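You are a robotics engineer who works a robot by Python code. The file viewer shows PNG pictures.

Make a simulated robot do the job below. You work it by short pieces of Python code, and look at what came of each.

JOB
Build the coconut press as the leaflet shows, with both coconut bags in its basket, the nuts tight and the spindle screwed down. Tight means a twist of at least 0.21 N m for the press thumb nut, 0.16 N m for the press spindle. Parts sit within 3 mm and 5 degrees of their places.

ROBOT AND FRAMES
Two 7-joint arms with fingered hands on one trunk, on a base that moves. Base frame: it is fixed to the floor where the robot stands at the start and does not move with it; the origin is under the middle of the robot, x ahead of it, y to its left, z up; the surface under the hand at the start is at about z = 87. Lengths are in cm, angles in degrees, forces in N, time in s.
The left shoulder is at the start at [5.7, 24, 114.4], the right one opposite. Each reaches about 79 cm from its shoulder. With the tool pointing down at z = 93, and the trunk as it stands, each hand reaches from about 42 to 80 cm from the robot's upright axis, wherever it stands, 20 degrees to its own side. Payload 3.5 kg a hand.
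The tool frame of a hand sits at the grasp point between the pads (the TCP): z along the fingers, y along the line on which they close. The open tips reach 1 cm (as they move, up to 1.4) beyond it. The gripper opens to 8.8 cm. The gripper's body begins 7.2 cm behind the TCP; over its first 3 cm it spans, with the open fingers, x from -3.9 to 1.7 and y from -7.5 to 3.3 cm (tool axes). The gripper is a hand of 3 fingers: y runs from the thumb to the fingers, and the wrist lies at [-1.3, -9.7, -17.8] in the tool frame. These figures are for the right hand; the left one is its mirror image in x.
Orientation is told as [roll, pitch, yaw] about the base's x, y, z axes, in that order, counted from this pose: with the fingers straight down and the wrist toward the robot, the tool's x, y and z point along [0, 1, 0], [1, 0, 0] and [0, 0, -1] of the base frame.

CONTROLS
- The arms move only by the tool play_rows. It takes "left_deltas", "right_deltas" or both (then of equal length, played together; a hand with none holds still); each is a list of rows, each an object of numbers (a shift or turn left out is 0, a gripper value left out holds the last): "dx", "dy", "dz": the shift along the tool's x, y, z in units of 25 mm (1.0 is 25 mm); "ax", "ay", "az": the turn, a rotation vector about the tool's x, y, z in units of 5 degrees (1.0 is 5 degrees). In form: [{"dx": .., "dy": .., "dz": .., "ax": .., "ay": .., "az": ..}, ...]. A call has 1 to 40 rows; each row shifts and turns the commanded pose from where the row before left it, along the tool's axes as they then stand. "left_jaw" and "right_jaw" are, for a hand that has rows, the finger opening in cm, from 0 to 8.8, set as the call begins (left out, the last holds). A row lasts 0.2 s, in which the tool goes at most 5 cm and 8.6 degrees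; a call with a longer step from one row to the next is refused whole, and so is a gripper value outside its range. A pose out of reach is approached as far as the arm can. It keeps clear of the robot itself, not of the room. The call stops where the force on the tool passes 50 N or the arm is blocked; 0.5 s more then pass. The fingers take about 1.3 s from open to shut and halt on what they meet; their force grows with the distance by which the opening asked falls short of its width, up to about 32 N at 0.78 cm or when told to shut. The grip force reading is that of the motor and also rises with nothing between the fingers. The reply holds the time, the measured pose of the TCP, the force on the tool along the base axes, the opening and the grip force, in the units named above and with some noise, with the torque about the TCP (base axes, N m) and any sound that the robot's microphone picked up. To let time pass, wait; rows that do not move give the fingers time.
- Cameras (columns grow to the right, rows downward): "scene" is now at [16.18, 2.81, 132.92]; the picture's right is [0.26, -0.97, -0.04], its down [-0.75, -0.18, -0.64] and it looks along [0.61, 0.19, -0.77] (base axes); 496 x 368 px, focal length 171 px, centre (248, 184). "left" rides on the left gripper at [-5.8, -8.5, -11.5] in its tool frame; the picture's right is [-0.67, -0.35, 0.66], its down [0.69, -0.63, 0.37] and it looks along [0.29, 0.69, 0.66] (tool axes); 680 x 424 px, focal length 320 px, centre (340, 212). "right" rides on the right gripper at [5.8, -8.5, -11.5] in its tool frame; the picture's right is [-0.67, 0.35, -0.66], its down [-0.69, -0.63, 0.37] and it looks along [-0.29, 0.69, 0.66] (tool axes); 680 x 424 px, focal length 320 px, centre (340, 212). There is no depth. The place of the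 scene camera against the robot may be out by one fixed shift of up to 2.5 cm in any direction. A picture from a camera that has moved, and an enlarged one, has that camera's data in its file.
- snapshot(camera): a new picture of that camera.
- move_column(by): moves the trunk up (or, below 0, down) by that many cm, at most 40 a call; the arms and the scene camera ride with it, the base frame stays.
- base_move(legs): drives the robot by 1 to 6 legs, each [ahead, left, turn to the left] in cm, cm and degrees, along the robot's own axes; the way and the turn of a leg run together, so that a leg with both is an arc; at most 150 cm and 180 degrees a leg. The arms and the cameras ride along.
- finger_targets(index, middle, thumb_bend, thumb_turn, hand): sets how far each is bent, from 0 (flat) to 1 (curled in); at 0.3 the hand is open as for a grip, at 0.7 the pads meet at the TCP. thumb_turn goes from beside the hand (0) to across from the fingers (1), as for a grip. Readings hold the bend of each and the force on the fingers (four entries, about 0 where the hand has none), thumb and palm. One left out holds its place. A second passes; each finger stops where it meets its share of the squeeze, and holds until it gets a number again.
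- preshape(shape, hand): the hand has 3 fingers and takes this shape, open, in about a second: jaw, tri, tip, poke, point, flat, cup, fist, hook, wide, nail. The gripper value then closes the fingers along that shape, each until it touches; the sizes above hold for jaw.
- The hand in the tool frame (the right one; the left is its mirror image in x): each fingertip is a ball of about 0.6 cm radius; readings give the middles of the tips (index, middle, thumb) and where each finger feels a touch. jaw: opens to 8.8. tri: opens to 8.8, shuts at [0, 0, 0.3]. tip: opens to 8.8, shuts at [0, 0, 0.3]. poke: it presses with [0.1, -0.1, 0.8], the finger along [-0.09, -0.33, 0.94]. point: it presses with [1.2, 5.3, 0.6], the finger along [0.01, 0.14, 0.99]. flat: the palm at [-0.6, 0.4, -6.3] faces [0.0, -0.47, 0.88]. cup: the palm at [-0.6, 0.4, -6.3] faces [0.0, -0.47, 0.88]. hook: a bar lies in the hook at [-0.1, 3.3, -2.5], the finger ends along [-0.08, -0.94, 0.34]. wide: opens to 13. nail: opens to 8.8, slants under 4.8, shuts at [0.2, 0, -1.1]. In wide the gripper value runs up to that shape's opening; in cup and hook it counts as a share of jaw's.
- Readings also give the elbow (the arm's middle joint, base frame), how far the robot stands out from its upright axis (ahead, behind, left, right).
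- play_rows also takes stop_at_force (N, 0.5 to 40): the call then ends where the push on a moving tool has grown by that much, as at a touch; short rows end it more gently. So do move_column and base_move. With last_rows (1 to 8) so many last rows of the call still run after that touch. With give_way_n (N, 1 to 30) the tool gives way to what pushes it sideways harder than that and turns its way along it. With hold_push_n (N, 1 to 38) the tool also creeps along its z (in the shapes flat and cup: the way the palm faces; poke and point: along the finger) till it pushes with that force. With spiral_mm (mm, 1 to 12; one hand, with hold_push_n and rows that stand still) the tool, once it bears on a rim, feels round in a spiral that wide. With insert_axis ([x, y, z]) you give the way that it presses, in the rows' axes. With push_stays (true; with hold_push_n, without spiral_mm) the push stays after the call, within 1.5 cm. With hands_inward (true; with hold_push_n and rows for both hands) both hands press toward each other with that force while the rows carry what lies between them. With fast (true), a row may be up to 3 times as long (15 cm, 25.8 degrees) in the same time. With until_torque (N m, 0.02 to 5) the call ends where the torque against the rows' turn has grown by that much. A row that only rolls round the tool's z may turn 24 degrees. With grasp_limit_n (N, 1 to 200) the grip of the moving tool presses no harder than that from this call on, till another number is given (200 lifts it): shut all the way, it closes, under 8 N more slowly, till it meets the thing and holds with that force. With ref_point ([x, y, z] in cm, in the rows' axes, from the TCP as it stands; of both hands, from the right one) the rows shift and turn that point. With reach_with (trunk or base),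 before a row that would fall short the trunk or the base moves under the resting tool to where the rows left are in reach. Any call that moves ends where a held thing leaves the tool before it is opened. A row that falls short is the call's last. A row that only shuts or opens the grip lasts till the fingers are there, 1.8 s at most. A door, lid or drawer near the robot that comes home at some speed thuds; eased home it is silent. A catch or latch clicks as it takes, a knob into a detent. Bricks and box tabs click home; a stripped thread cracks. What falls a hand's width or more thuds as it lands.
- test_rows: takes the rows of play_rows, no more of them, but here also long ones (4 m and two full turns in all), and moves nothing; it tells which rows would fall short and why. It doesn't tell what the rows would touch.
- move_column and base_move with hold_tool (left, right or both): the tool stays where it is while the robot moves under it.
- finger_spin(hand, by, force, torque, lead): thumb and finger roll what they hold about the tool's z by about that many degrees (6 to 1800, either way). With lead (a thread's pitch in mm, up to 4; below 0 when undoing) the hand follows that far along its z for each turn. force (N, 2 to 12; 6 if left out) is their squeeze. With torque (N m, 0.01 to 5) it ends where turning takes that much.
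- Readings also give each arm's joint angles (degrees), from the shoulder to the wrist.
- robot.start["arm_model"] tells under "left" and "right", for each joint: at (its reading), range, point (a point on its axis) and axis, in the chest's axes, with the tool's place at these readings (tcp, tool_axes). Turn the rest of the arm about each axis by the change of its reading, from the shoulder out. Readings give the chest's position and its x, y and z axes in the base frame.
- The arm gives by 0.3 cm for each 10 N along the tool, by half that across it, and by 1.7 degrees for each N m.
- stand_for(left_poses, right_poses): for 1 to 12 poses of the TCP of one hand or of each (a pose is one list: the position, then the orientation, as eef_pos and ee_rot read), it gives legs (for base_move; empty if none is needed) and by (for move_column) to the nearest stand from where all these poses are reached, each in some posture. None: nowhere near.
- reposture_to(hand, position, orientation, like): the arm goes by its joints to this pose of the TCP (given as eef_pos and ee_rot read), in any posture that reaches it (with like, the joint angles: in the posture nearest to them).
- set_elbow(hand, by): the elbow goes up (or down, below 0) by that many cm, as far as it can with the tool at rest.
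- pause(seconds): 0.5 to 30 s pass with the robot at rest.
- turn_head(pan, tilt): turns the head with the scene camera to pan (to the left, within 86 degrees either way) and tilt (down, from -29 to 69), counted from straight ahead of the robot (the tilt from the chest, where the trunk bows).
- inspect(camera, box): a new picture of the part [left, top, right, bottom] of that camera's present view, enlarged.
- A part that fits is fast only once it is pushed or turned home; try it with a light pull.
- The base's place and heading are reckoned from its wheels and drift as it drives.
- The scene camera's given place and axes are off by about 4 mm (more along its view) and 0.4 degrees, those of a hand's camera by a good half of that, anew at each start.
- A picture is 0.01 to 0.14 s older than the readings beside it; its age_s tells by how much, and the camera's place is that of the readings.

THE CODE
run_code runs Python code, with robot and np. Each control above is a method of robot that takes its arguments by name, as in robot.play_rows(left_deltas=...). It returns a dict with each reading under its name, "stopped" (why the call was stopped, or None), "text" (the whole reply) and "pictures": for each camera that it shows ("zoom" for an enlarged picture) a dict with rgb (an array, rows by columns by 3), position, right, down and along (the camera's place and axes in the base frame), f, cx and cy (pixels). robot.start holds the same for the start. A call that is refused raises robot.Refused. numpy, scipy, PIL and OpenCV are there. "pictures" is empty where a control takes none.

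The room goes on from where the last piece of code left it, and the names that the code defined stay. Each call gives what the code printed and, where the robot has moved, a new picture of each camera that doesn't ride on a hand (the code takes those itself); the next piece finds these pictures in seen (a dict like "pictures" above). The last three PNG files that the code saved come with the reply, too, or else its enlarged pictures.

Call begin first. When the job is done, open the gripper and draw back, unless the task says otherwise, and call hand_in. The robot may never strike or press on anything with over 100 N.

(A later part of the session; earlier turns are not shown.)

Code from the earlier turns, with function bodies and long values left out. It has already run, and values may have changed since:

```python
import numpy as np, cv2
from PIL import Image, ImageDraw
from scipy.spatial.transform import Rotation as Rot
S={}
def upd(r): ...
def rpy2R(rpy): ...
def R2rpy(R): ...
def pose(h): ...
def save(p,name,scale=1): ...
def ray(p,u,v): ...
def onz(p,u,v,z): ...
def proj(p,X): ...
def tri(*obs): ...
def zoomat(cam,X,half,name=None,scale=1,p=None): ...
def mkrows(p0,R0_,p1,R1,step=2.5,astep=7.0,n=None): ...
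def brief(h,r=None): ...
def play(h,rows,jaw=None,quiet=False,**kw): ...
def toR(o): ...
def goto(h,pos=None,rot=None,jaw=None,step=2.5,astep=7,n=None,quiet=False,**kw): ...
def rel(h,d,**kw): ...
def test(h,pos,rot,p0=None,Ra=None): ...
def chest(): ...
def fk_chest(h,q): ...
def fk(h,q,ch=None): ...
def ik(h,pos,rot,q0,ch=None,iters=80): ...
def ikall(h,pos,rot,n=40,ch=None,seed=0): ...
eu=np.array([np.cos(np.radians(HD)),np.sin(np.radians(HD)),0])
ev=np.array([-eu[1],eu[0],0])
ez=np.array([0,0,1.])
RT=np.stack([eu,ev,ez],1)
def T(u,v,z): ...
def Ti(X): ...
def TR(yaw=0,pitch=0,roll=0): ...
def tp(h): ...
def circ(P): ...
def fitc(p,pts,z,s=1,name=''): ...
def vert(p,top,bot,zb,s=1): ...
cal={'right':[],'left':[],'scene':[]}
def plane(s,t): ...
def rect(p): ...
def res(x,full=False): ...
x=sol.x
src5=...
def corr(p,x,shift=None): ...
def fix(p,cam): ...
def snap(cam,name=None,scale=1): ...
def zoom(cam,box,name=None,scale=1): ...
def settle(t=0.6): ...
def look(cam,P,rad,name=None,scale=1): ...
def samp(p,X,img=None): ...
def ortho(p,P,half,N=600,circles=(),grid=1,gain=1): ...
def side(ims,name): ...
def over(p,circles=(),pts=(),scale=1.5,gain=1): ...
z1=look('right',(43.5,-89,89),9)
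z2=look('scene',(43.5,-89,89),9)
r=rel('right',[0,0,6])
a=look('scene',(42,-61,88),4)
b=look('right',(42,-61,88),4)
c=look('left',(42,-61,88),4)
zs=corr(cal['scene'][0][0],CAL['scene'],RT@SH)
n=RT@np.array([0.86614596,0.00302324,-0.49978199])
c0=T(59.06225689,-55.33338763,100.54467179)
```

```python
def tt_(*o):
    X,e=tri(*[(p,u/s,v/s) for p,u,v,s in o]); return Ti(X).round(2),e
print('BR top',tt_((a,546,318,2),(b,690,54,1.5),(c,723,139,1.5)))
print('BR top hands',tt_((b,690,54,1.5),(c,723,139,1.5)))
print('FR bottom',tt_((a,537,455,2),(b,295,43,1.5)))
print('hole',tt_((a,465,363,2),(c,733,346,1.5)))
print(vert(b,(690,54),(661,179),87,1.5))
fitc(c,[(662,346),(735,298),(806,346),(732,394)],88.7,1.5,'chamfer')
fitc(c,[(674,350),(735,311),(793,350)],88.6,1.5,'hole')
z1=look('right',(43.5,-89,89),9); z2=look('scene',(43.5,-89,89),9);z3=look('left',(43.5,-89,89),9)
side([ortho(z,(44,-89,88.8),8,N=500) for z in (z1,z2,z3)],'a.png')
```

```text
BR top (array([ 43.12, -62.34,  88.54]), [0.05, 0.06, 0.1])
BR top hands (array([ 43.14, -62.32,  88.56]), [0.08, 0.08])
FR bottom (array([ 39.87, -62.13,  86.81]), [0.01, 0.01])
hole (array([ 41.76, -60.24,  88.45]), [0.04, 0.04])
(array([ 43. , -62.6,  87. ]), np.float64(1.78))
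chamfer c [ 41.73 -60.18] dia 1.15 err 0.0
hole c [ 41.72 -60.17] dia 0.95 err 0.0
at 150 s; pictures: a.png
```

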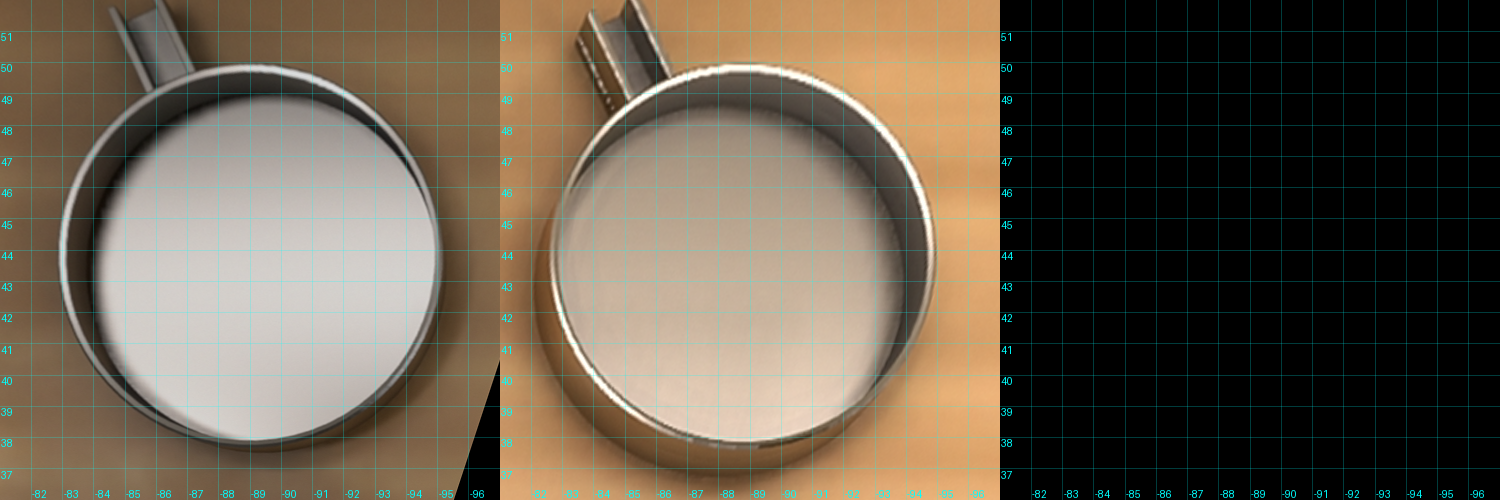

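```python
goto('left',T(40,-32,125),TR(0),quiet=True)
r=upd(robot.preshape(shape='wide',hand='right'));print(r['text'])
for g in (12.3,11,13):
    r=play('right',[{},{},{},{}],jaw=g);print(S['right_fingertips'],S['right_bend'])
for y in (-70,-50,-30,0,30,50,70,90):
    o=ikall('right',T(43.9,-89,88),TR(y),n=15); print(y,o[:2])
```

```text
time: 152.5
left_eef_pos: [48.89, -15.39, 124.98]
left_ee_rot: [-0.1, -0.4, 20.9]
left_ft_force: [0.3, 0.1, -0.4]
left_ft_torque: [-0.03, -0.02, 0.03]
left_finger_gap: 8.77
left_finger_force: 0.2
left_shape: jaw
left_bend: [0.3, 0.3, 0.3, 0.97]
left_finger forces: [0.1, 0.0, 0.0, 0.0, 0.1, 0.1]
left_fingertips: [[-0.46, 4.86, 0.15], [0.93, 4.97, 0.26], [-0.01, -4.99, 0.1]]
left_joint angles: [84.7, 96.6, -58.7, 116.1, 113.1, -86.9, 69.7]
left_elbow: [12.27, -9.62, 136.24]
right_eef_pos: [76.5, -74.33, 108.09]
right_ee_rot: [-0.3, 0.1, 60.8]
right_ft_force: [-0.3, -0.8, -0.6]
right_ft_torque: [-0.01, -0.01, 0.01]
right_finger_gap: 12.83
right_finger_force: 0.0
right_shape: wide
right_bend: [0.13, 0.16, 0.0, 1.0]
right_finger forces: [0.0, 0.1, 0.0, 0.0, 0.0, 0.0]
right_fingertips: [[0.54, 7.0, -1.22], [-0.97, 7.03, -1.14], [-0.01, -6.99, -1.21]]
right_joint angles: [77.5, 86.5, -82.3, 100.5, 120.8, -46.6, -4.2]
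right_elbow: [52.64, -102.72, 132.33]
trunk travel left (down, up): [-33.4, 12.0]
robot x, y, heading: [18.52, -62.0, 20.9]
stands out: [57.3, 26.0, 58.3, 57.4]
chest position: [16.98, -62.54, 125.9]
chest axes: [[0.9345, 0.3534, -0.042], [-0.3538, 0.9353, 0.0001], [0.0393, 0.0148, 0.9991]]
head pan, tilt: [-0.1, 44.9]
t=153.9 right pos=[76.5, -74.34, 108.09] rot=[-0.3, 0.1, 60.8] F=[-0.5, -0.2, 0.5] T=[0.03, 0.0, 0.02] gap=12.36 gf=0.1 || right joints allow a turn about the tool's z of: [150.0, -80.0]
[[0.47, 6.62, -0.91], [-0.97, 6.78, -0.76], [0.03, -6.8, -1.02]] [0.17, 0.18, 0.0, 1.0]
t=155.5 right pos=[76.5, -74.33, 108.09] rot=[-0.3, 0.1, 60.8] F=[-0.2, 0.4, 0.3] T=[0.0, 0.0, -0.01] gap=10.8 gf=0.1 || right joints allow a turn about the tool's z of: [150.0, -80.0]
[[0.49, 6.11, -0.46], [-0.91, 6.08, -0.33], [-0.07, -6.11, -0.27]] [0.22, 0.22, 0.0, 1.0]
t=156.9 right pos=[76.5, -74.34, 108.09] rot=[-0.3, 0.1, 60.8] F=[0.0, 1.2, 0.1] T=[-0.01, -0.01, 0.01] gap=12.93 gf=0.0 || right joints allow a turn about the tool's z of: [150.0, -80.0]
[[0.51, 6.97, -1.15], [-0.9, 7.15, -1.06], [-0.08, -7.16, -1.22]] [0.13, 0.15, 0.0, 1.0]
-70 [(17.0, [26.0, -6.0, 1.0, 86.0, -1.0, -120.0, 110.0], [41.0, -74.0, 99.0]), (3.0, [28.0, -20.0, 17.0, 86.0, 90.0, 105.0, -154.0], [38.0, -69.0, 101.0])]
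-50 [(34.0, [23.0, 11.0, -16.0, 94.0, 22.0, -118.0, 106.0], [43.0, -83.0, 99.0]), (5.0, [21.0, -13.0, 8.0, 94.0, 108.0, 100.0, -167.0], [37.0, -73.0, 99.0])]
-30 [(44.0, [23.0, 28.0, -27.0, 100.0, 35.0, -105.0, 96.0], [46.0, -90.0, 101.0]), (44.0, [23.0, 28.0, -27.0, 100.0, 35.0, -105.0, 96.0], [46.0, -90.0, 101.0])]
0 [(42.0, [39.0, 56.0, -58.0, 102.0, 47.0, -68.0, 83.0], [53.0, -98.0, 113.0]), (31.0, [15.0, 8.0, 1.0, 101.0, 32.0, -91.0, 32.0], [39.0, -84.0, 97.0])]
30 [(47.0, [67.0, 64.0, -98.0, 97.0, 53.0, -25.0, 54.0], [58.0, -96.0, 123.0]), (43.0, [18.0, 20.0, -2.0, 95.0, 60.0, -88.0, 5.0], [43.0, -89.0, 99.0])]
50 [(32.0, [79.0, 61.0, -115.0, 89.0, -50.0, 10.0, 133.0], [59.0, -93.0, 126.0]), (15.0, [31.0, -8.0, 37.0, 88.0, 56.0, -119.0, -31.0], [43.0, -74.0, 100.0])]
70 [(32.0, [79.0, 58.0, -115.0, 79.0, -25.0, 30.0, 83.0], [60.0, -92.0, 126.0]), (23.0, [34.0, -0.0, 32.0, 78.0, 71.0, -130.0, -36.0], [46.0, -77.0, 101.0])]
90 [(28.0, [36.0, 10.0, 21.0, 67.0, 88.0, -136.0, -42.0], [49.0, -80.0, 103.0]), (20.0, [84.0, 49.0, -127.0, 68.0, -15.0, 50.0, 53.0], [61.0, -87.0, 126.0])]
at 157 s; pictures: scene
```

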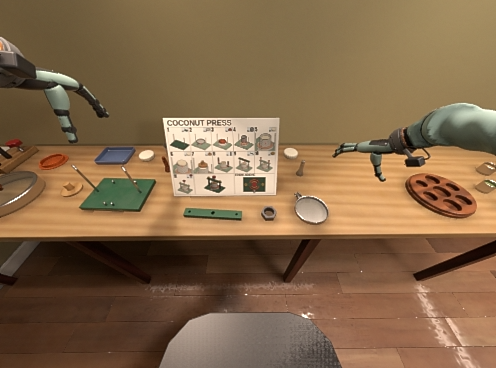

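```python
src6=r'''
def err(h,P,R):
    p,Rm=pose(h); return (Ti(T(*P)-p)), np.degrees(np.linalg.norm(Rot.from_matrix(Rm.T@R).as_rotvec()))
def show(h):
    P,a=tp(h); print(f"t={S['time']} {h} P={P.tolist()} rpy={a.tolist()} F={Ti(S[h+'_ft_force']).round(1).tolist()} Tq={Ti(S[h+'_ft_torque']).round(2).tolist()} gap={S[h+'_finger_gap']} gf={S[h+'_finger_force']} ff={S[h+'_finger forces']} q={np.round(S[h+'_joint angles']).astype(int).tolist()} el={Ti(S[h+'_elbow']).round(0).tolist()}")
def extra(r):
    std=('time','left_','right_','trunk travel','robot x','stands out','chest','head pan','left joints allow','right joints allow')
    ex=[l for l in r['text'].split('\n') if not l.startswith(std)]
    if ex: print('   !!',' | '.join(ex))
    return ex
def mv(h,P,a=None,fine=0,v=True,**kw):
    "P table frame; a=(yaw,pitch,roll) or matrix"
    R=pose(h)[1] if a is None else (np.array(a) if np.shape(a)==(3,3) else TR(*np.atleast_1d(a)))
    r=goto(h,T(*P),R,quiet=True,**kw); ex=extra(r)
    if r['stopped'] or any('out of reach' in e for e in ex):
        settle(0.5);show(h); return False
    settle(0.5)
    for i in range(fine):
        e,ea=err(h,P,R)
        if np.linalg.norm(e)<0.04 and ea<0.25: break
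        r=goto(h,T(*P),R,n=1,quiet=True);extra(r);settle(0.5)
    if v: show(h)
    return True
def mvs(h,*a,**k):
    if not mv(h,*a,**k): raise RuntimeError('move stopped')
def grip(h,g,n=6,**kw):
    r=play(h,[{}]*n,jaw=g,quiet=True,**kw);extra(r);show(h);print('   tips',S[h+'_fingertips']);return r
def fmean(h,t=1.5):
    settle(t); return Ti(S[h+'_ft_force']).round(2),Ti(S[h+'_ft_torque']).round(3)
'''
open('/workdir/lib.py','a').write(src6); exec(src6)
C=np.array([43.92,-88.95])
def off(yaw,x=0,y=0):
    a=np.radians(yaw); return np.array([np.cos(a),np.sin(a)])*y+np.array([-np.sin(a),np.cos(a)])*x
P=C+off(-35,x=0.1)
mvs('right',(*P,98),-35)
mvs('right',(*P,89),-35,fine=2)
snap('right','a.png',1.5); look('scene',(44,-89,89),10,'b.png',2)
```

```text
t=160.6 right P=[43.95, -88.93, 98.03] rpy=[0.3, 0.2, -34.7] F=[0.1, 0.2, -0.1] Tq=[-0.01, 0.01, -0.01] gap=12.93 gf=0.0 ff=[0.0, 0.0, 0.0, 0.0, 0.1, 0.1] q=[78, 61, -92, 111, 74, -93, 141] el=[22.0, -108.0, 127.0]
t=164.5 right P=[43.97, -88.77, 89.24] rpy=[0.4, -0.1, -35.1] F=[-0.5, -1.0, -0.4] Tq=[0.01, -0.01, -0.03] gap=12.93 gf=0.1 ff=[0.0, 0.0, 0.0, 0.0, 0.1, 0.0] q=[71, 54, -96, 103, 62, -87, 144] el=[23.0, -106.0, 122.0]
at 164 s; pictures: scene, a.png, b.png
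```

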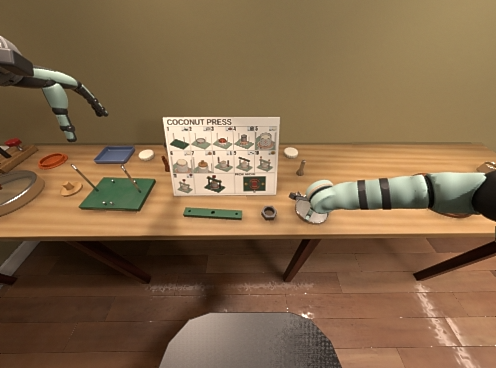

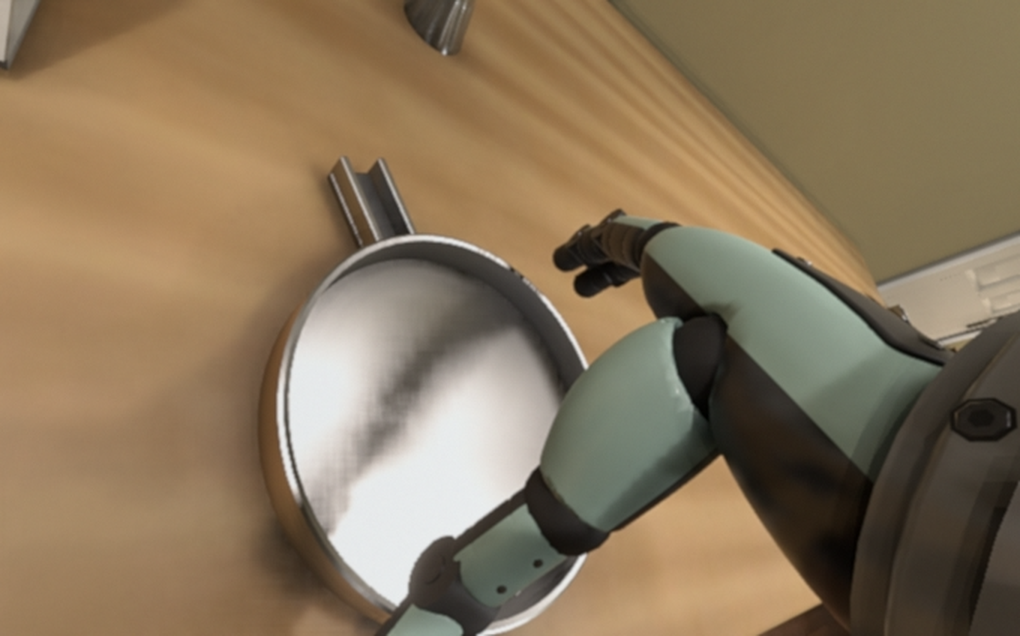

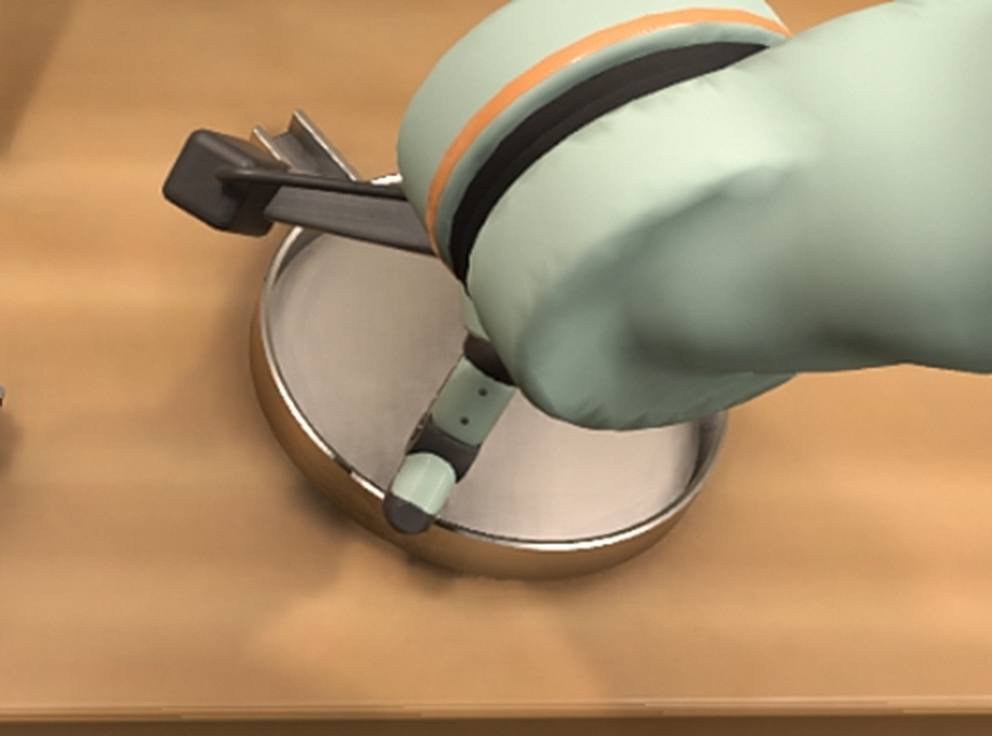

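```python
print(fmean('right'))
ok=mv('right',(*P,87.0),-35,step=0.25,stop_at_force=4)
print(S['right_fingertips'])
a=look('left',(44,-89,89),10); snap('right','a.png',1.5); look('scene',(44,-89,89),8,'b.png',2)
```

```text
(array([ 0.96,  0.27, -0.6 ]), array([ 0.017,  0.015, -0.03 ]))
   !! stopped in row 9 (right hand): the force on the tool changed by as much as was asked; the commanded pose now lies on the row's line, as far along as the tool got
t=168.8 right P=[43.95, -88.94, 87.55] rpy=[0.0, 0.2, -34.8] F=[-1.2, 0.3, 1.4] Tq=[0.07, 0.08, 0.03] gap=12.94 gf=0.2 ff=[0.0, 0.0, 0.0, 0.0, 2.1, 0.0] q=[69, 52, -96, 100, 60, -85, 143] el=[23.0, -105.0, 121.0]
[[0.51, 6.97, -1.15], [-0.9, 7.15, -1.06], [-0.08, -7.16, -1.22]]
at 169 s; pictures: scene, a.png, b.png
```

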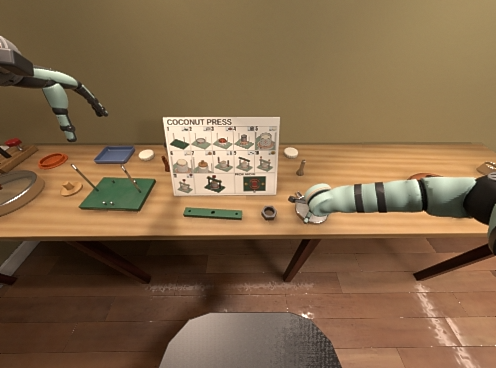

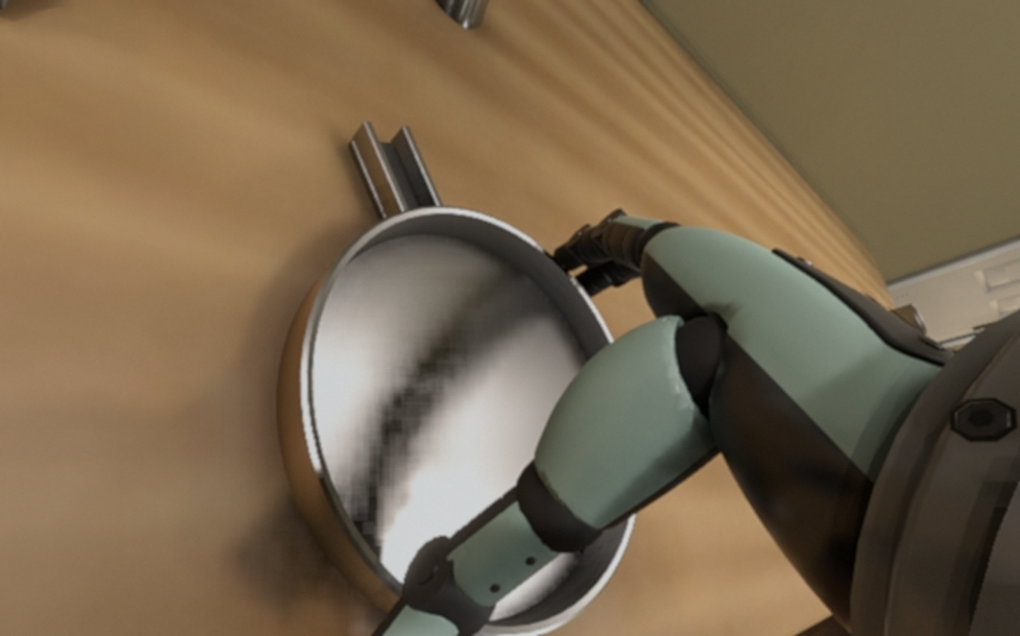

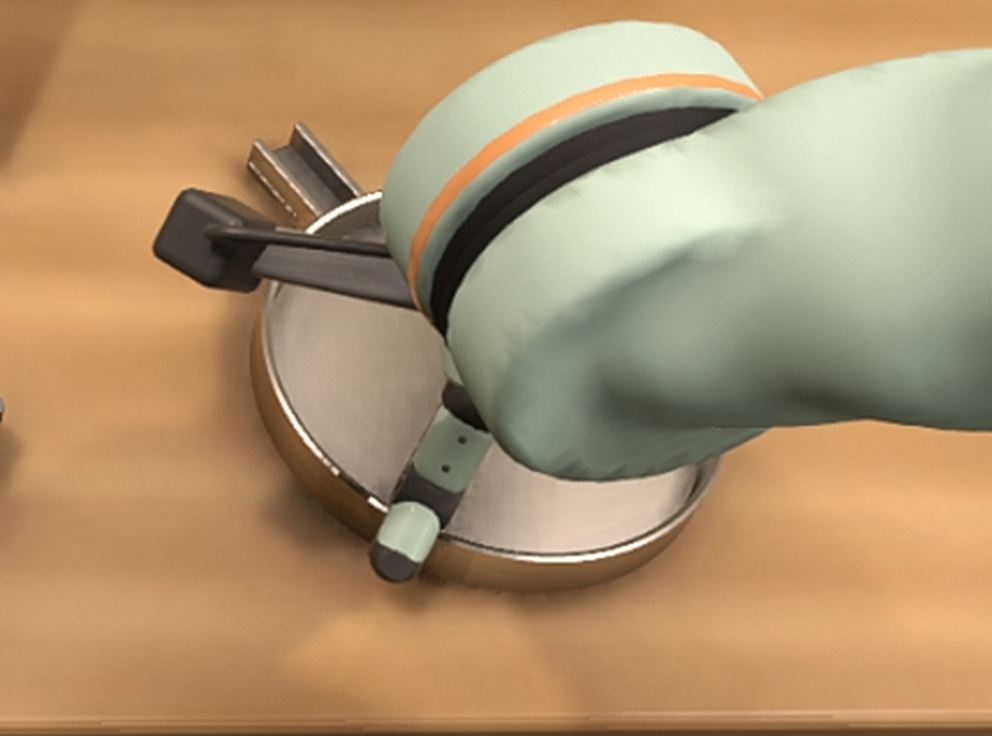

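```python
mvs('right',(*P,92),-35)
grip('right',8.3)
mvs('right',(*P,88.05),-35,step=0.3,stop_at_force=4)
for g in (9.3,9.7,10.1):
    grip('right',g)
snap('right','a.png',1.5); look('scene',(44,-89,89),8,'b.png',2)
```

```text
t=170.1 right P=[43.94, -88.72, 91.69] rpy=[0.0, 0.0, -34.7] F=[0.6, 0.3, 0.5] Tq=[0.03, -0.0, -0.03] gap=12.93 gf=0.0 ff=[0.0, 0.0, 0.0, 0.0, 0.0, 0.1] q=[73, 56, -94, 106, 66, -90, 143] el=[23.0, -107.0, 123.0]
t=172.5 right P=[43.96, -88.72, 91.69] rpy=[0.0, 0.0, -34.7] F=[-0.6, 0.1, 0.9] Tq=[0.01, -0.03, 0.05] gap=8.19 gf=0.0 ff=[0.0, 0.0, 0.0, 0.1, 0.0, 0.0] q=[73, 56, -94, 106, 66, -90, 143] el=[23.0, -106.0, 124.0]
   tips [[0.54, 4.54, 0.38], [-0.94, 4.78, 0.38], [0.07, -4.8, 0.2]]
t=175.9 right P=[43.96, -88.94, 88.25] rpy=[-0.1, -0.1, -35.1] F=[1.3, 0.9, 1.1] Tq=[-0.01, 0.0, 0.04] gap=8.09 gf=0.0 ff=[0.2, 0.6, 0.1, 0.0, 0.0, 0.0] q=[69, 53, -95, 101, 62, -87, 143] el=[23.0, -106.0, 121.0]
t=177.8 right P=[43.98, -88.95, 88.26] rpy=[-0.1, -0.2, -35.1] F=[1.2, -0.5, 3.3] Tq=[-0.09, -0.08, 0.01] gap=9.92 gf=31.6 ff=[2.3, 0.6, 0.0, 0.0, 0.0, 0.0] q=[69, 53, -95, 101, 62, -87, 143] el=[23.0, -106.0, 121.0]
   tips [[0.44, 3.99, 0.36], [-0.9, 4.78, 0.28], [0.04, -4.62, 0.1]]
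t=179.7 right P=[43.98, -88.95, 88.21] rpy=[-0.2, -0.4, -35.1] F=[1.0, 0.3, -0.3] Tq=[-0.06, -0.1, 0.01] gap=9.57 gf=0.1 ff=[0.1, 4.1, 0.1, 0.0, 4.8, 0.0] q=[69, 53, -95, 101, 61, -88, 143] el=[23.0, -105.0, 121.0]
   tips [[0.47, 5.11, 0.17], [-0.87, 5.13, 0.07], [0.03, -5.14, -0.03]]
t=183.0 right P=[43.98, -88.91, 88.27] rpy=[-0.2, -0.6, -35.2] F=[-0.8, 1.7, 3.4] Tq=[-0.19, -0.17, -0.05] gap=8.87 gf=0.0 ff=[3.3, 21.4, 0.0, 0.0, 23.1, 0.1] q=[69, 53, -95, 101, 61, -88, 144] el=[23.0, -105.0, 121.0]
   tips [[0.52, 5.64, -0.15], [-0.86, 5.59, 0.02], [-0.69, -4.77, 0.13]]
at 183 s; pictures: scene, a.png, b.png
```

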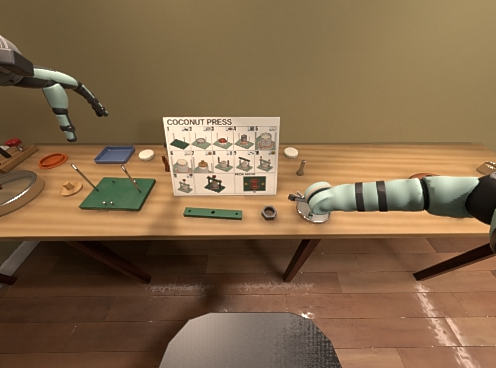

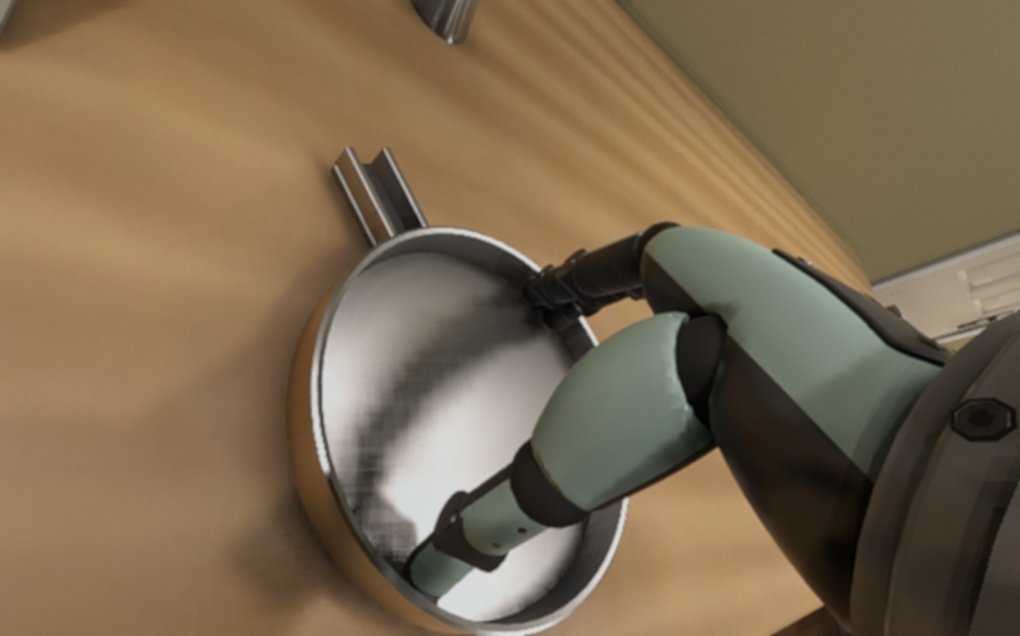

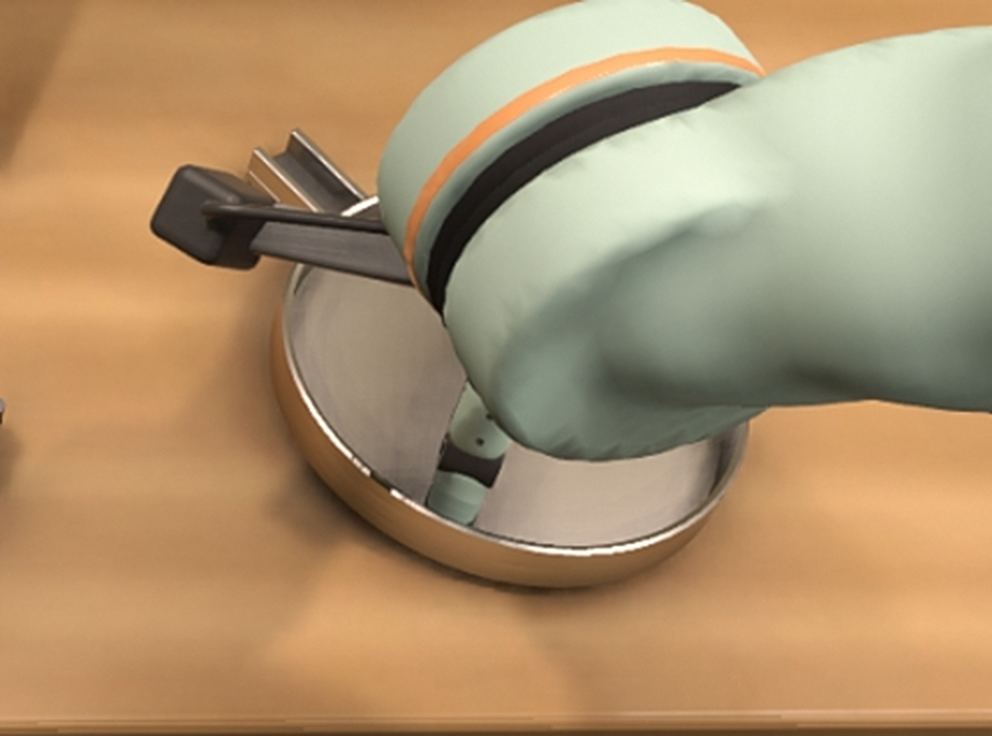

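```python
for i in range(3):
    settle(0.5);show('right');print(S['right_fingertips'])
print(S['text'])
mvs('right',(*P,89.6),-35,step=0.3)
print(fmean('right'),S['right_fingertips'])
snap('right','a.png',1.5); look('scene',(44,-89,89),8,'b.png',2)
```

```text
t=183.7 right P=[44.16, -89.03, 88.19] rpy=[-0.2, -0.5, -35.2] F=[0.8, -0.8, 1.5] Tq=[-0.02, 0.01, 0.03] gap=10.57 gf=31.5 ff=[0.1, 0.4, 0.0, 0.0, 1.6, 0.1] q=[69, 53, -95, 101, 61, -88, 143] el=[23.0, -105.0, 121.0]
[[0.48, 5.45, -0.08], [-0.82, 5.22, 0.0], [-0.09, -4.99, 0.01]]
t=184.2 right P=[44.14, -89.02, 88.18] rpy=[-0.2, -0.2, -35.3] F=[0.1, -0.4, 0.9] Tq=[-0.14, -0.17, -0.05] gap=10.31 gf=0.0 ff=[0.0, 5.8, 0.1, 0.1, 5.5, 0.0] q=[69, 53, -95, 101, 62, -87, 143] el=[23.0, -105.0, 121.0]
[[0.43, 5.51, -0.12], [-0.94, 5.21, 0.13], [0.09, -5.14, 0.0]]
t=184.7 right P=[44.16, -89.03, 88.15] rpy=[-0.2, -0.4, -35.1] F=[-0.5, -0.5, 0.6] Tq=[-0.14, -0.11, -0.01] gap=10.59 gf=0.0 ff=[0.9, 6.6, 0.1, 0.1, 8.1, 0.1] q=[69, 53, -95, 101, 61, -88, 143] el=[23.0, -105.0, 121.0]
[[0.43, 5.51, -0.12], [-0.87, 5.15, 0.14], [-0.01, -5.07, -0.08]]
time: 184.7
left_eef_pos: [49.03, -15.28, 124.89]
left_ee_rot: [-0.1, -0.4, 20.9]
left_ft_force: [-0.4, 0.7, -0.1]
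left_mean force: [0.47, 0.24, -0.34]
left_ft_torque: [-0.01, -0.04, 0.01]
left_finger_gap: 8.77
left_finger_force: 0.1
left_shape: jaw
left_bend: [0.3, 0.3, 0.3, 0.97]
left_finger forces: [0.0, 0.0, 0.1, 0.1, 0.0, 0.0]
left_fingertips: [[-0.46, 4.86, 0.15], [0.93, 4.97, 0.26], [-0.01, -4.99, 0.1]]
left_joint angles: [85.0, 96.7, -58.5, 116.1, 113.5, -87.3, 69.7]
left_elbow: [12.1, -9.76, 136.44]
right_eef_pos: [73.13, -67.29, 88.15]
right_ee_rot: [-0.2, -0.4, -14.1]
right_ft_force: [-0.3, -0.7, 0.6]
right_mean force: [0.3, -0.12, 0.79]
right_ft_torque: [-0.09, -0.15, -0.01]
right_finger_gap: 10.59
right_finger_force: 0.0
right_shape: wide
right_bend: [0.27, 0.29, 0.35, 1.0]
right_finger forces: [0.9, 6.6, 0.1, 0.1, 8.1, 0.1]
right_fingertips: [[0.43, 5.51, -0.12], [-0.87, 5.15, 0.14], [-0.01, -5.07, -0.08]]
right_touch: [[0.93, 6.01, -0.43], [-1.06, 5.88, -0.38], [0.48, -5.83, 0.27]]
right_joint angles: [68.9, 52.8, -94.8, 100.9, 61.3, -87.5, 143.3]
right_elbow: [59.01, -90.27, 121.3]
trunk travel left (down, up): [-33.2, 12.2]
robot x, y, heading: [18.52, -62.0, 20.9]
stands out: [55.0, 26.0, 58.4, 48.4]
chest position: [16.99, -62.48, 125.77]
chest axes: [[0.9345, 0.3534, -0.0436], [-0.3538, 0.9353, -0.0005], [0.0406, 0.0159, 0.9991]]
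head pan, tilt: [-0.1, 44.9]
t=186.8 right P=[43.8, -88.76, 89.71] rpy=[-0.1, 0.0, -35.3] F=[-0.3, 0.0, -0.1] Tq=[0.01, -0.0, 0.0] gap=10.35 gf=0.0 ff=[0.0, 0.0, 0.0, 0.0, 0.0, 0.0] q=[71, 54, -95, 103, 64, -88, 144] el=[23.0, -106.0, 122.0]
(array([1.35, 0.45, 0.7 ]), array([-0.029, -0.021,  0.   ])) [[0.49, 5.54, -0.25], [-0.89, 5.66, 0.01], [0.03, -5.67, -0.18]]
at 188 s; pictures: scene, a.png, b.png
```

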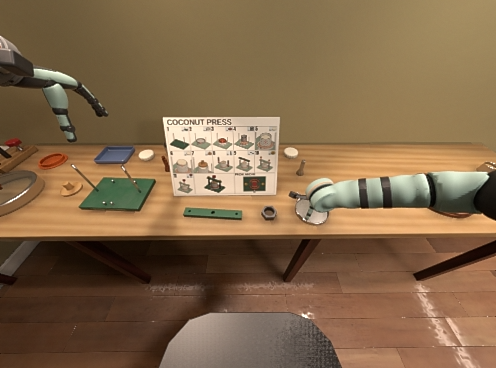

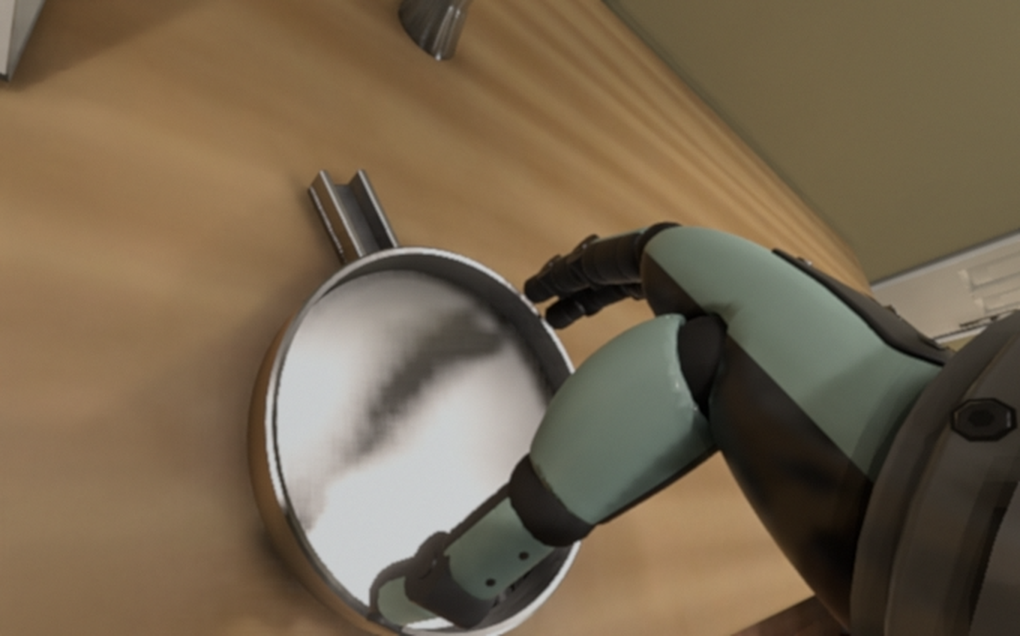

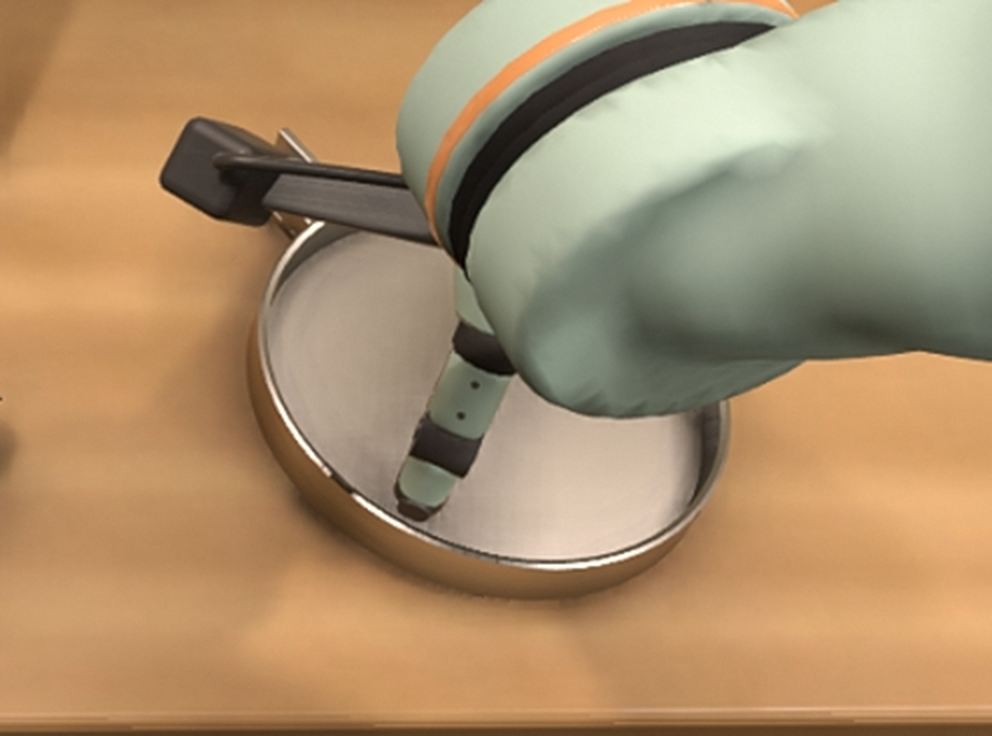

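```python
mvs('right',(46,-84,104),-10)
r=upd(robot.preshape(shape='jaw',hand='right'))
grip('right',0.3)
mvs('left',(44,-52,112),(-60,0,0))
a=look('left',(46,-84,107),7,'a.png',1.5)
z2=look('scene',(43.5,-89,89),9)
ortho(z2,(44,-89,88.6),10).save('b.png')
```

```text
t=190.5 right P=[46.18, -84.03, 104.1] rpy=[0.0, 0.0, -10.0] F=[0.5, 1.0, -0.6] Tq=[0.02, 0.02, 0.02] gap=10.35 gf=0.1 ff=[0.0, 0.0, 0.0, 0.1, 0.0, 0.1] q=[85, 63, -88, 112, 75, -80, 112] el=[22.0, -107.0, 130.0]
t=197.9 right P=[46.18, -84.03, 104.09] rpy=[0.0, 0.0, -10.0] F=[0.1, 0.2, 0.2] Tq=[-0.01, -0.01, 0.0] gap=0.4 gf=0.1 ff=[0.1, 0.0, 0.0, 0.0, 0.0, 0.1] q=[85, 63, -88, 112, 75, -80, 112] el=[22.0, -107.0, 130.0]
   tips [[0.51, 0.69, 0.15], [-0.87, 0.57, 0.28], [-0.06, -0.42, 0.06]]
t=200.9 left P=[43.66, -51.83, 112.29] rpy=[-0.1, 0.2, -59.9] F=[-0.4, -0.4, -0.5] Tq=[-0.02, 0.01, -0.04] gap=8.77 gf=0.0 ff=[0.0, 0.1, 0.0, 0.0, 0.0, 0.0] q=[73, 62, -57, 104, 112, -70, 16] el=[22.0, -21.0, 127.0]
at 201 s; pictures: scene, a.png, b.png
```

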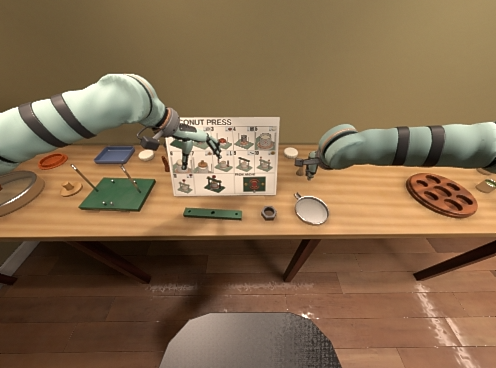

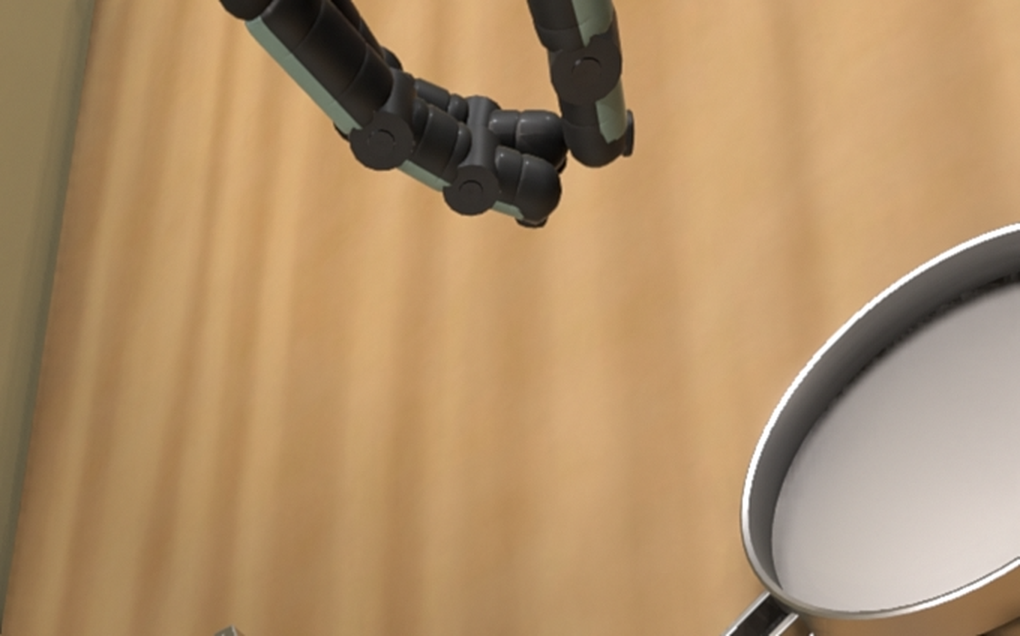

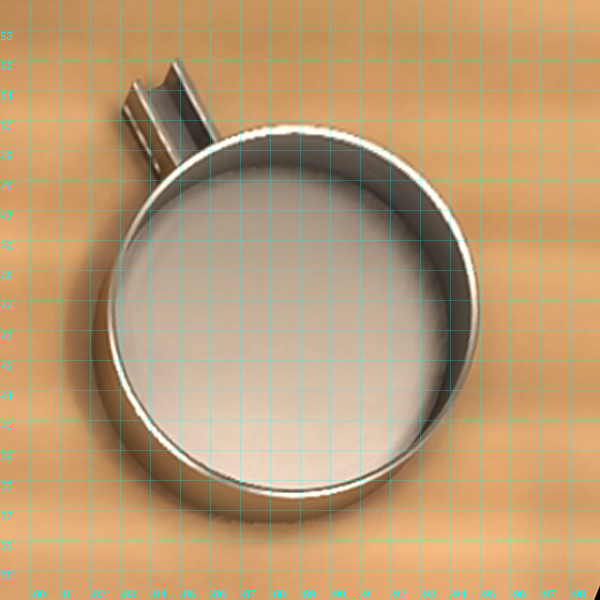

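```python
TIP={}
ims=[]
for sh in ('jaw','tri','tip','nail'):
    upd(robot.preshape(shape=sh,hand='right'))
    for g in (8,7,6,5,4,3,2,1.2):
        play('right',[{}]*5,jaw=g,quiet=True); TIP[sh,g]=S['right_fingertips']; print(sh,g,S['right_finger_gap'],S['right_fingertips'])
        if g in (7,3,1.2) and sh in('jaw','tip','nail'):
            ims.append(look('left',(46,-84,106),6)['rgb'][::2,::2])
Image.fromarray(np.vstack([np.hstack(ims[i:i+3]) for i in (0,3,6)])).resize((1530,954)).save('a.png')
upd(robot.preshape(shape='jaw',hand='right'))
```

```text
jaw 8 8.05 [[0.54, 4.5, 0.41], [-0.84, 4.52, 0.27], [0.02, -4.7, 0.19]]
jaw 7 7.05 [[0.47, 4.15, 0.4], [-0.96, 4.09, 0.33], [0.0, -4.2, 0.39]]
jaw 6 6.03 [[0.54, 3.64, 0.41], [-0.89, 3.52, 0.28], [-0.03, -3.52, 0.35]]
jaw 5 5.07 [[0.5, 3.12, 0.35], [-0.91, 3.1, 0.31], [0.0, -3.18, 0.3]]
jaw 4 4.1 [[0.48, 2.63, 0.33], [-0.96, 2.69, 0.31], [0.02, -2.68, 0.18]]
jaw 3 3.11 [[0.46, 2.08, 0.39], [-0.87, 2.08, 0.34], [-0.08, -2.09, 0.31]]
jaw 2 1.9 [[0.51, 1.58, 0.2], [-0.93, 1.66, 0.38], [0.07, -1.6, 0.29]]
jaw 1.2 1.33 [[0.57, 1.17, 0.38], [-0.9, 1.17, 0.31], [-0.01, -1.28, 0.24]]
tri 8 7.98 [[0.73, 4.24, 0.52], [-0.68, 4.6, 0.29], [0.04, -4.5, 0.11]]
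tri 7 6.98 [[0.69, 4.2, 0.34], [-0.66, 3.96, 0.36], [-0.01, -4.2, 0.28]]
tri 6 6.05 [[0.66, 3.64, 0.42], [-0.73, 3.53, 0.28], [0.06, -3.75, 0.35]]
tri 5 5.03 [[0.75, 3.09, 0.44], [-0.82, 2.93, 0.32], [0.03, -3.17, 0.31]]
tri 4 3.96 [[0.75, 2.66, 0.39], [-0.77, 2.62, 0.28], [-0.03, -2.68, 0.29]]
tri 3 3.05 [[0.63, 2.08, 0.26], [-0.81, 2.01, 0.34], [0.01, -2.04, 0.18]]
tri 2 1.81 [[0.66, 1.56, 0.28], [-0.73, 1.61, 0.32], [0.01, -1.66, 0.35]]
tri 1.2 1.23 [[0.73, 1.24, 0.43], [-0.71, 1.21, 0.26], [-0.1, -1.28, 0.2]]
tip 8 8.06 [[-0.06, 4.58, 0.29], [-0.79, -0.29, -3.96], [-0.02, -4.7, 0.21]]
tip 7 6.92 [[0.03, 4.07, 0.3], [-0.81, -0.29, -3.96], [-0.03, -4.1, 0.32]]
tip 6 6.23 [[0.0, 3.62, 0.26], [-0.82, -0.36, -3.98], [0.0, -3.64, 0.3]]
tip 5 5.09 [[-0.01, 3.11, 0.45], [-0.82, -0.36, -3.98], [-0.01, -3.22, 0.26]]
tip 4 4.02 [[-0.01, 2.57, 0.29], [-0.82, -0.36, -3.98], [-0.04, -2.71, 0.23]]
tip 3 3.06 [[-0.08, 2.0, 0.31], [-0.72, -0.33, -3.95], [-0.02, -2.14, 0.13]]
tip 2 1.72 [[-0.03, 1.51, 0.4], [-0.79, -0.45, -3.86], [0.02, -1.58, 0.24]]
tip 1.2 1.21 [[0.1, 1.06, 0.33], [-0.75, -0.25, -3.93], [-0.04, -1.32, 0.28]]
nail 8 7.89 [[-0.06, 4.55, 0.28], [-0.75, -0.25, -3.93], [0.05, -4.69, 0.24]]
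nail 7 6.96 [[-0.04, 4.01, 0.2], [-0.75, -0.25, -3.93], [0.14, -4.15, 0.17]]
nail 6 5.93 [[-0.01, 3.5, -0.38], [-0.7, -0.28, -3.9], [-0.1, -3.69, -0.43]]
nail 5 4.94 [[0.05, 3.07, -0.95], [-0.7, -0.36, -3.99], [-0.03, -3.18, -0.97]]
nail 4 3.95 [[-0.07, 2.63, -1.0], [-0.7, -0.36, -3.99], [0.09, -2.59, -1.14]]
nail 3 3.0 [[0.13, 2.03, -0.98], [-0.7, -0.36, -3.99], [0.11, -2.24, -1.19]]
nail 2 1.92 [[0.13, 1.61, -0.97], [-0.7, -0.36, -3.99], [0.24, -1.57, -1.06]]
nail 1.2 1.21 [[0.18, 1.2, -1.0], [-0.7, -0.36, -3.99], [0.18, -1.31, -1.33]]
at 254 s; pictures: scene, a.png
```

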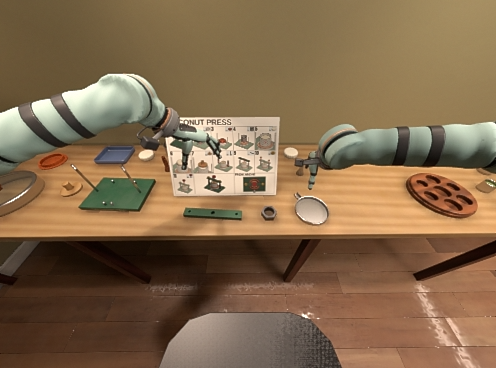

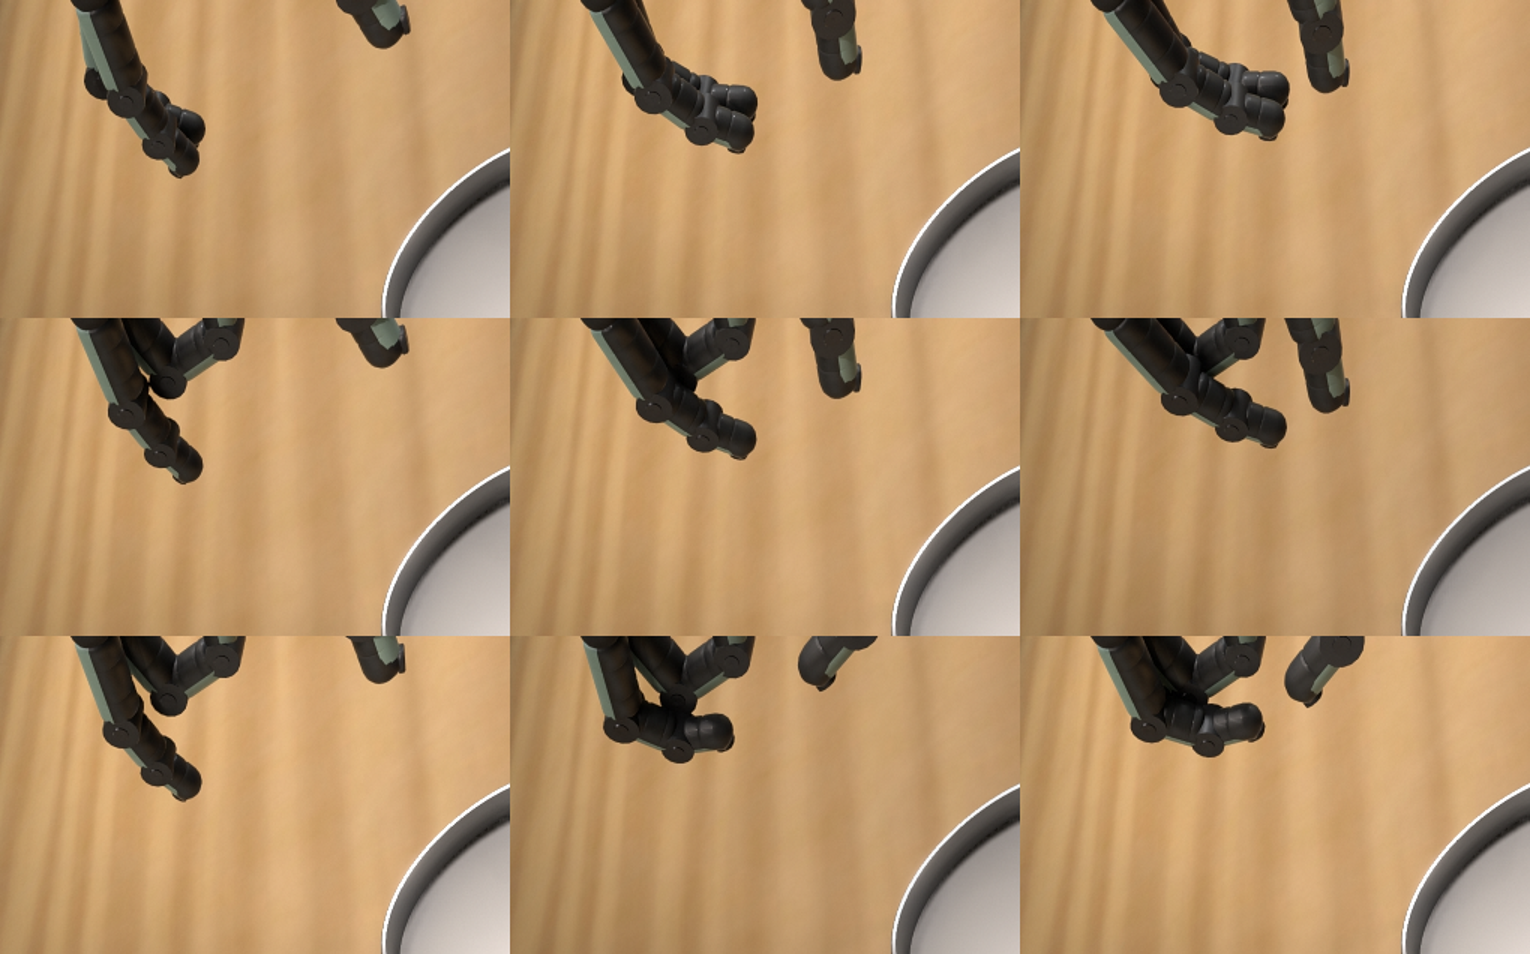

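```python
upd(robot.preshape(shape='tri',hand='right'))
grip('right',2.2)
C=np.array([43.72,-88.8])
P=C+off(-30,y=6.04)
mvs('right',(*P,93),-30)
f0=fmean('right');print(f0,S['right_mean force'])
mvs('right',(*P,88.15),-30,step=0.3,stop_at_force=4)
grip('right',0,grasp_limit_n=200)
settle(1);show('right');print(S['right_fingertips'],S.get('right_touch'))
look('left',(47,-91,89),8,'a.png',1.5); snap('right','b.png',1.5)
```

```text
t=258.2 right P=[46.22, -84.24, 104.11] rpy=[0.1, 0.0, -10.0] F=[0.7, 0.8, 0.0] Tq=[0.01, -0.03, 0.03] gap=2.32 gf=0.0 ff=[0.0, 0.1, 0.0, 0.0, 0.1, 0.0] q=[85, 63, -88, 112, 75, -80, 112] el=[22.0, -108.0, 130.0]
   tips [[0.72, 1.7, 0.24], [-0.81, 1.66, 0.25], [0.02, -1.78, 0.18]]
t=261.0 right P=[48.77, -91.49, 93.02] rpy=[0.4, 0.2, -29.7] F=[-0.1, 0.4, 0.2] Tq=[0.01, -0.03, 0.0] gap=2.32 gf=0.0 ff=[0.0, 0.1, 0.0, 0.0, 0.0, 0.0] q=[74, 58, -92, 97, 65, -77, 125] el=[22.0, -107.0, 124.0]
(array([-0.01,  0.54, -0.4 ]), array([-0.006,  0.013,  0.   ])) [-0.32, 0.07, -0.06]
   !! stopped in row 17 (right hand): the force on the tool changed by as much as was asked; the commanded pose now lies on the row's line, as far along as the tool got
t=267.1 right P=[48.9, -91.91, 88.5] rpy=[-0.1, 0.2, -29.9] F=[0.7, -0.2, 0.7] Tq=[0.04, 0.04, 0.03] gap=2.33 gf=0.0 ff=[0.0, 0.0, 0.0, 0.0, 0.8, 0.0] q=[69, 54, -93, 90, 59, -73, 125] el=[23.0, -106.0, 121.0]
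Traceback (most recent call last):
  File "code38", line 8, in <module>
    mvs('right',(*P,88.15),-30,step=0.3,stop_at_force=4)
    ~~~^^^^^^^^^^^^^^^^^^^^^^^^^^^^^^^^^^^^^^^^^^^^^^^^^
RuntimeError: move stopped
at 267 s; pictures: scene
```

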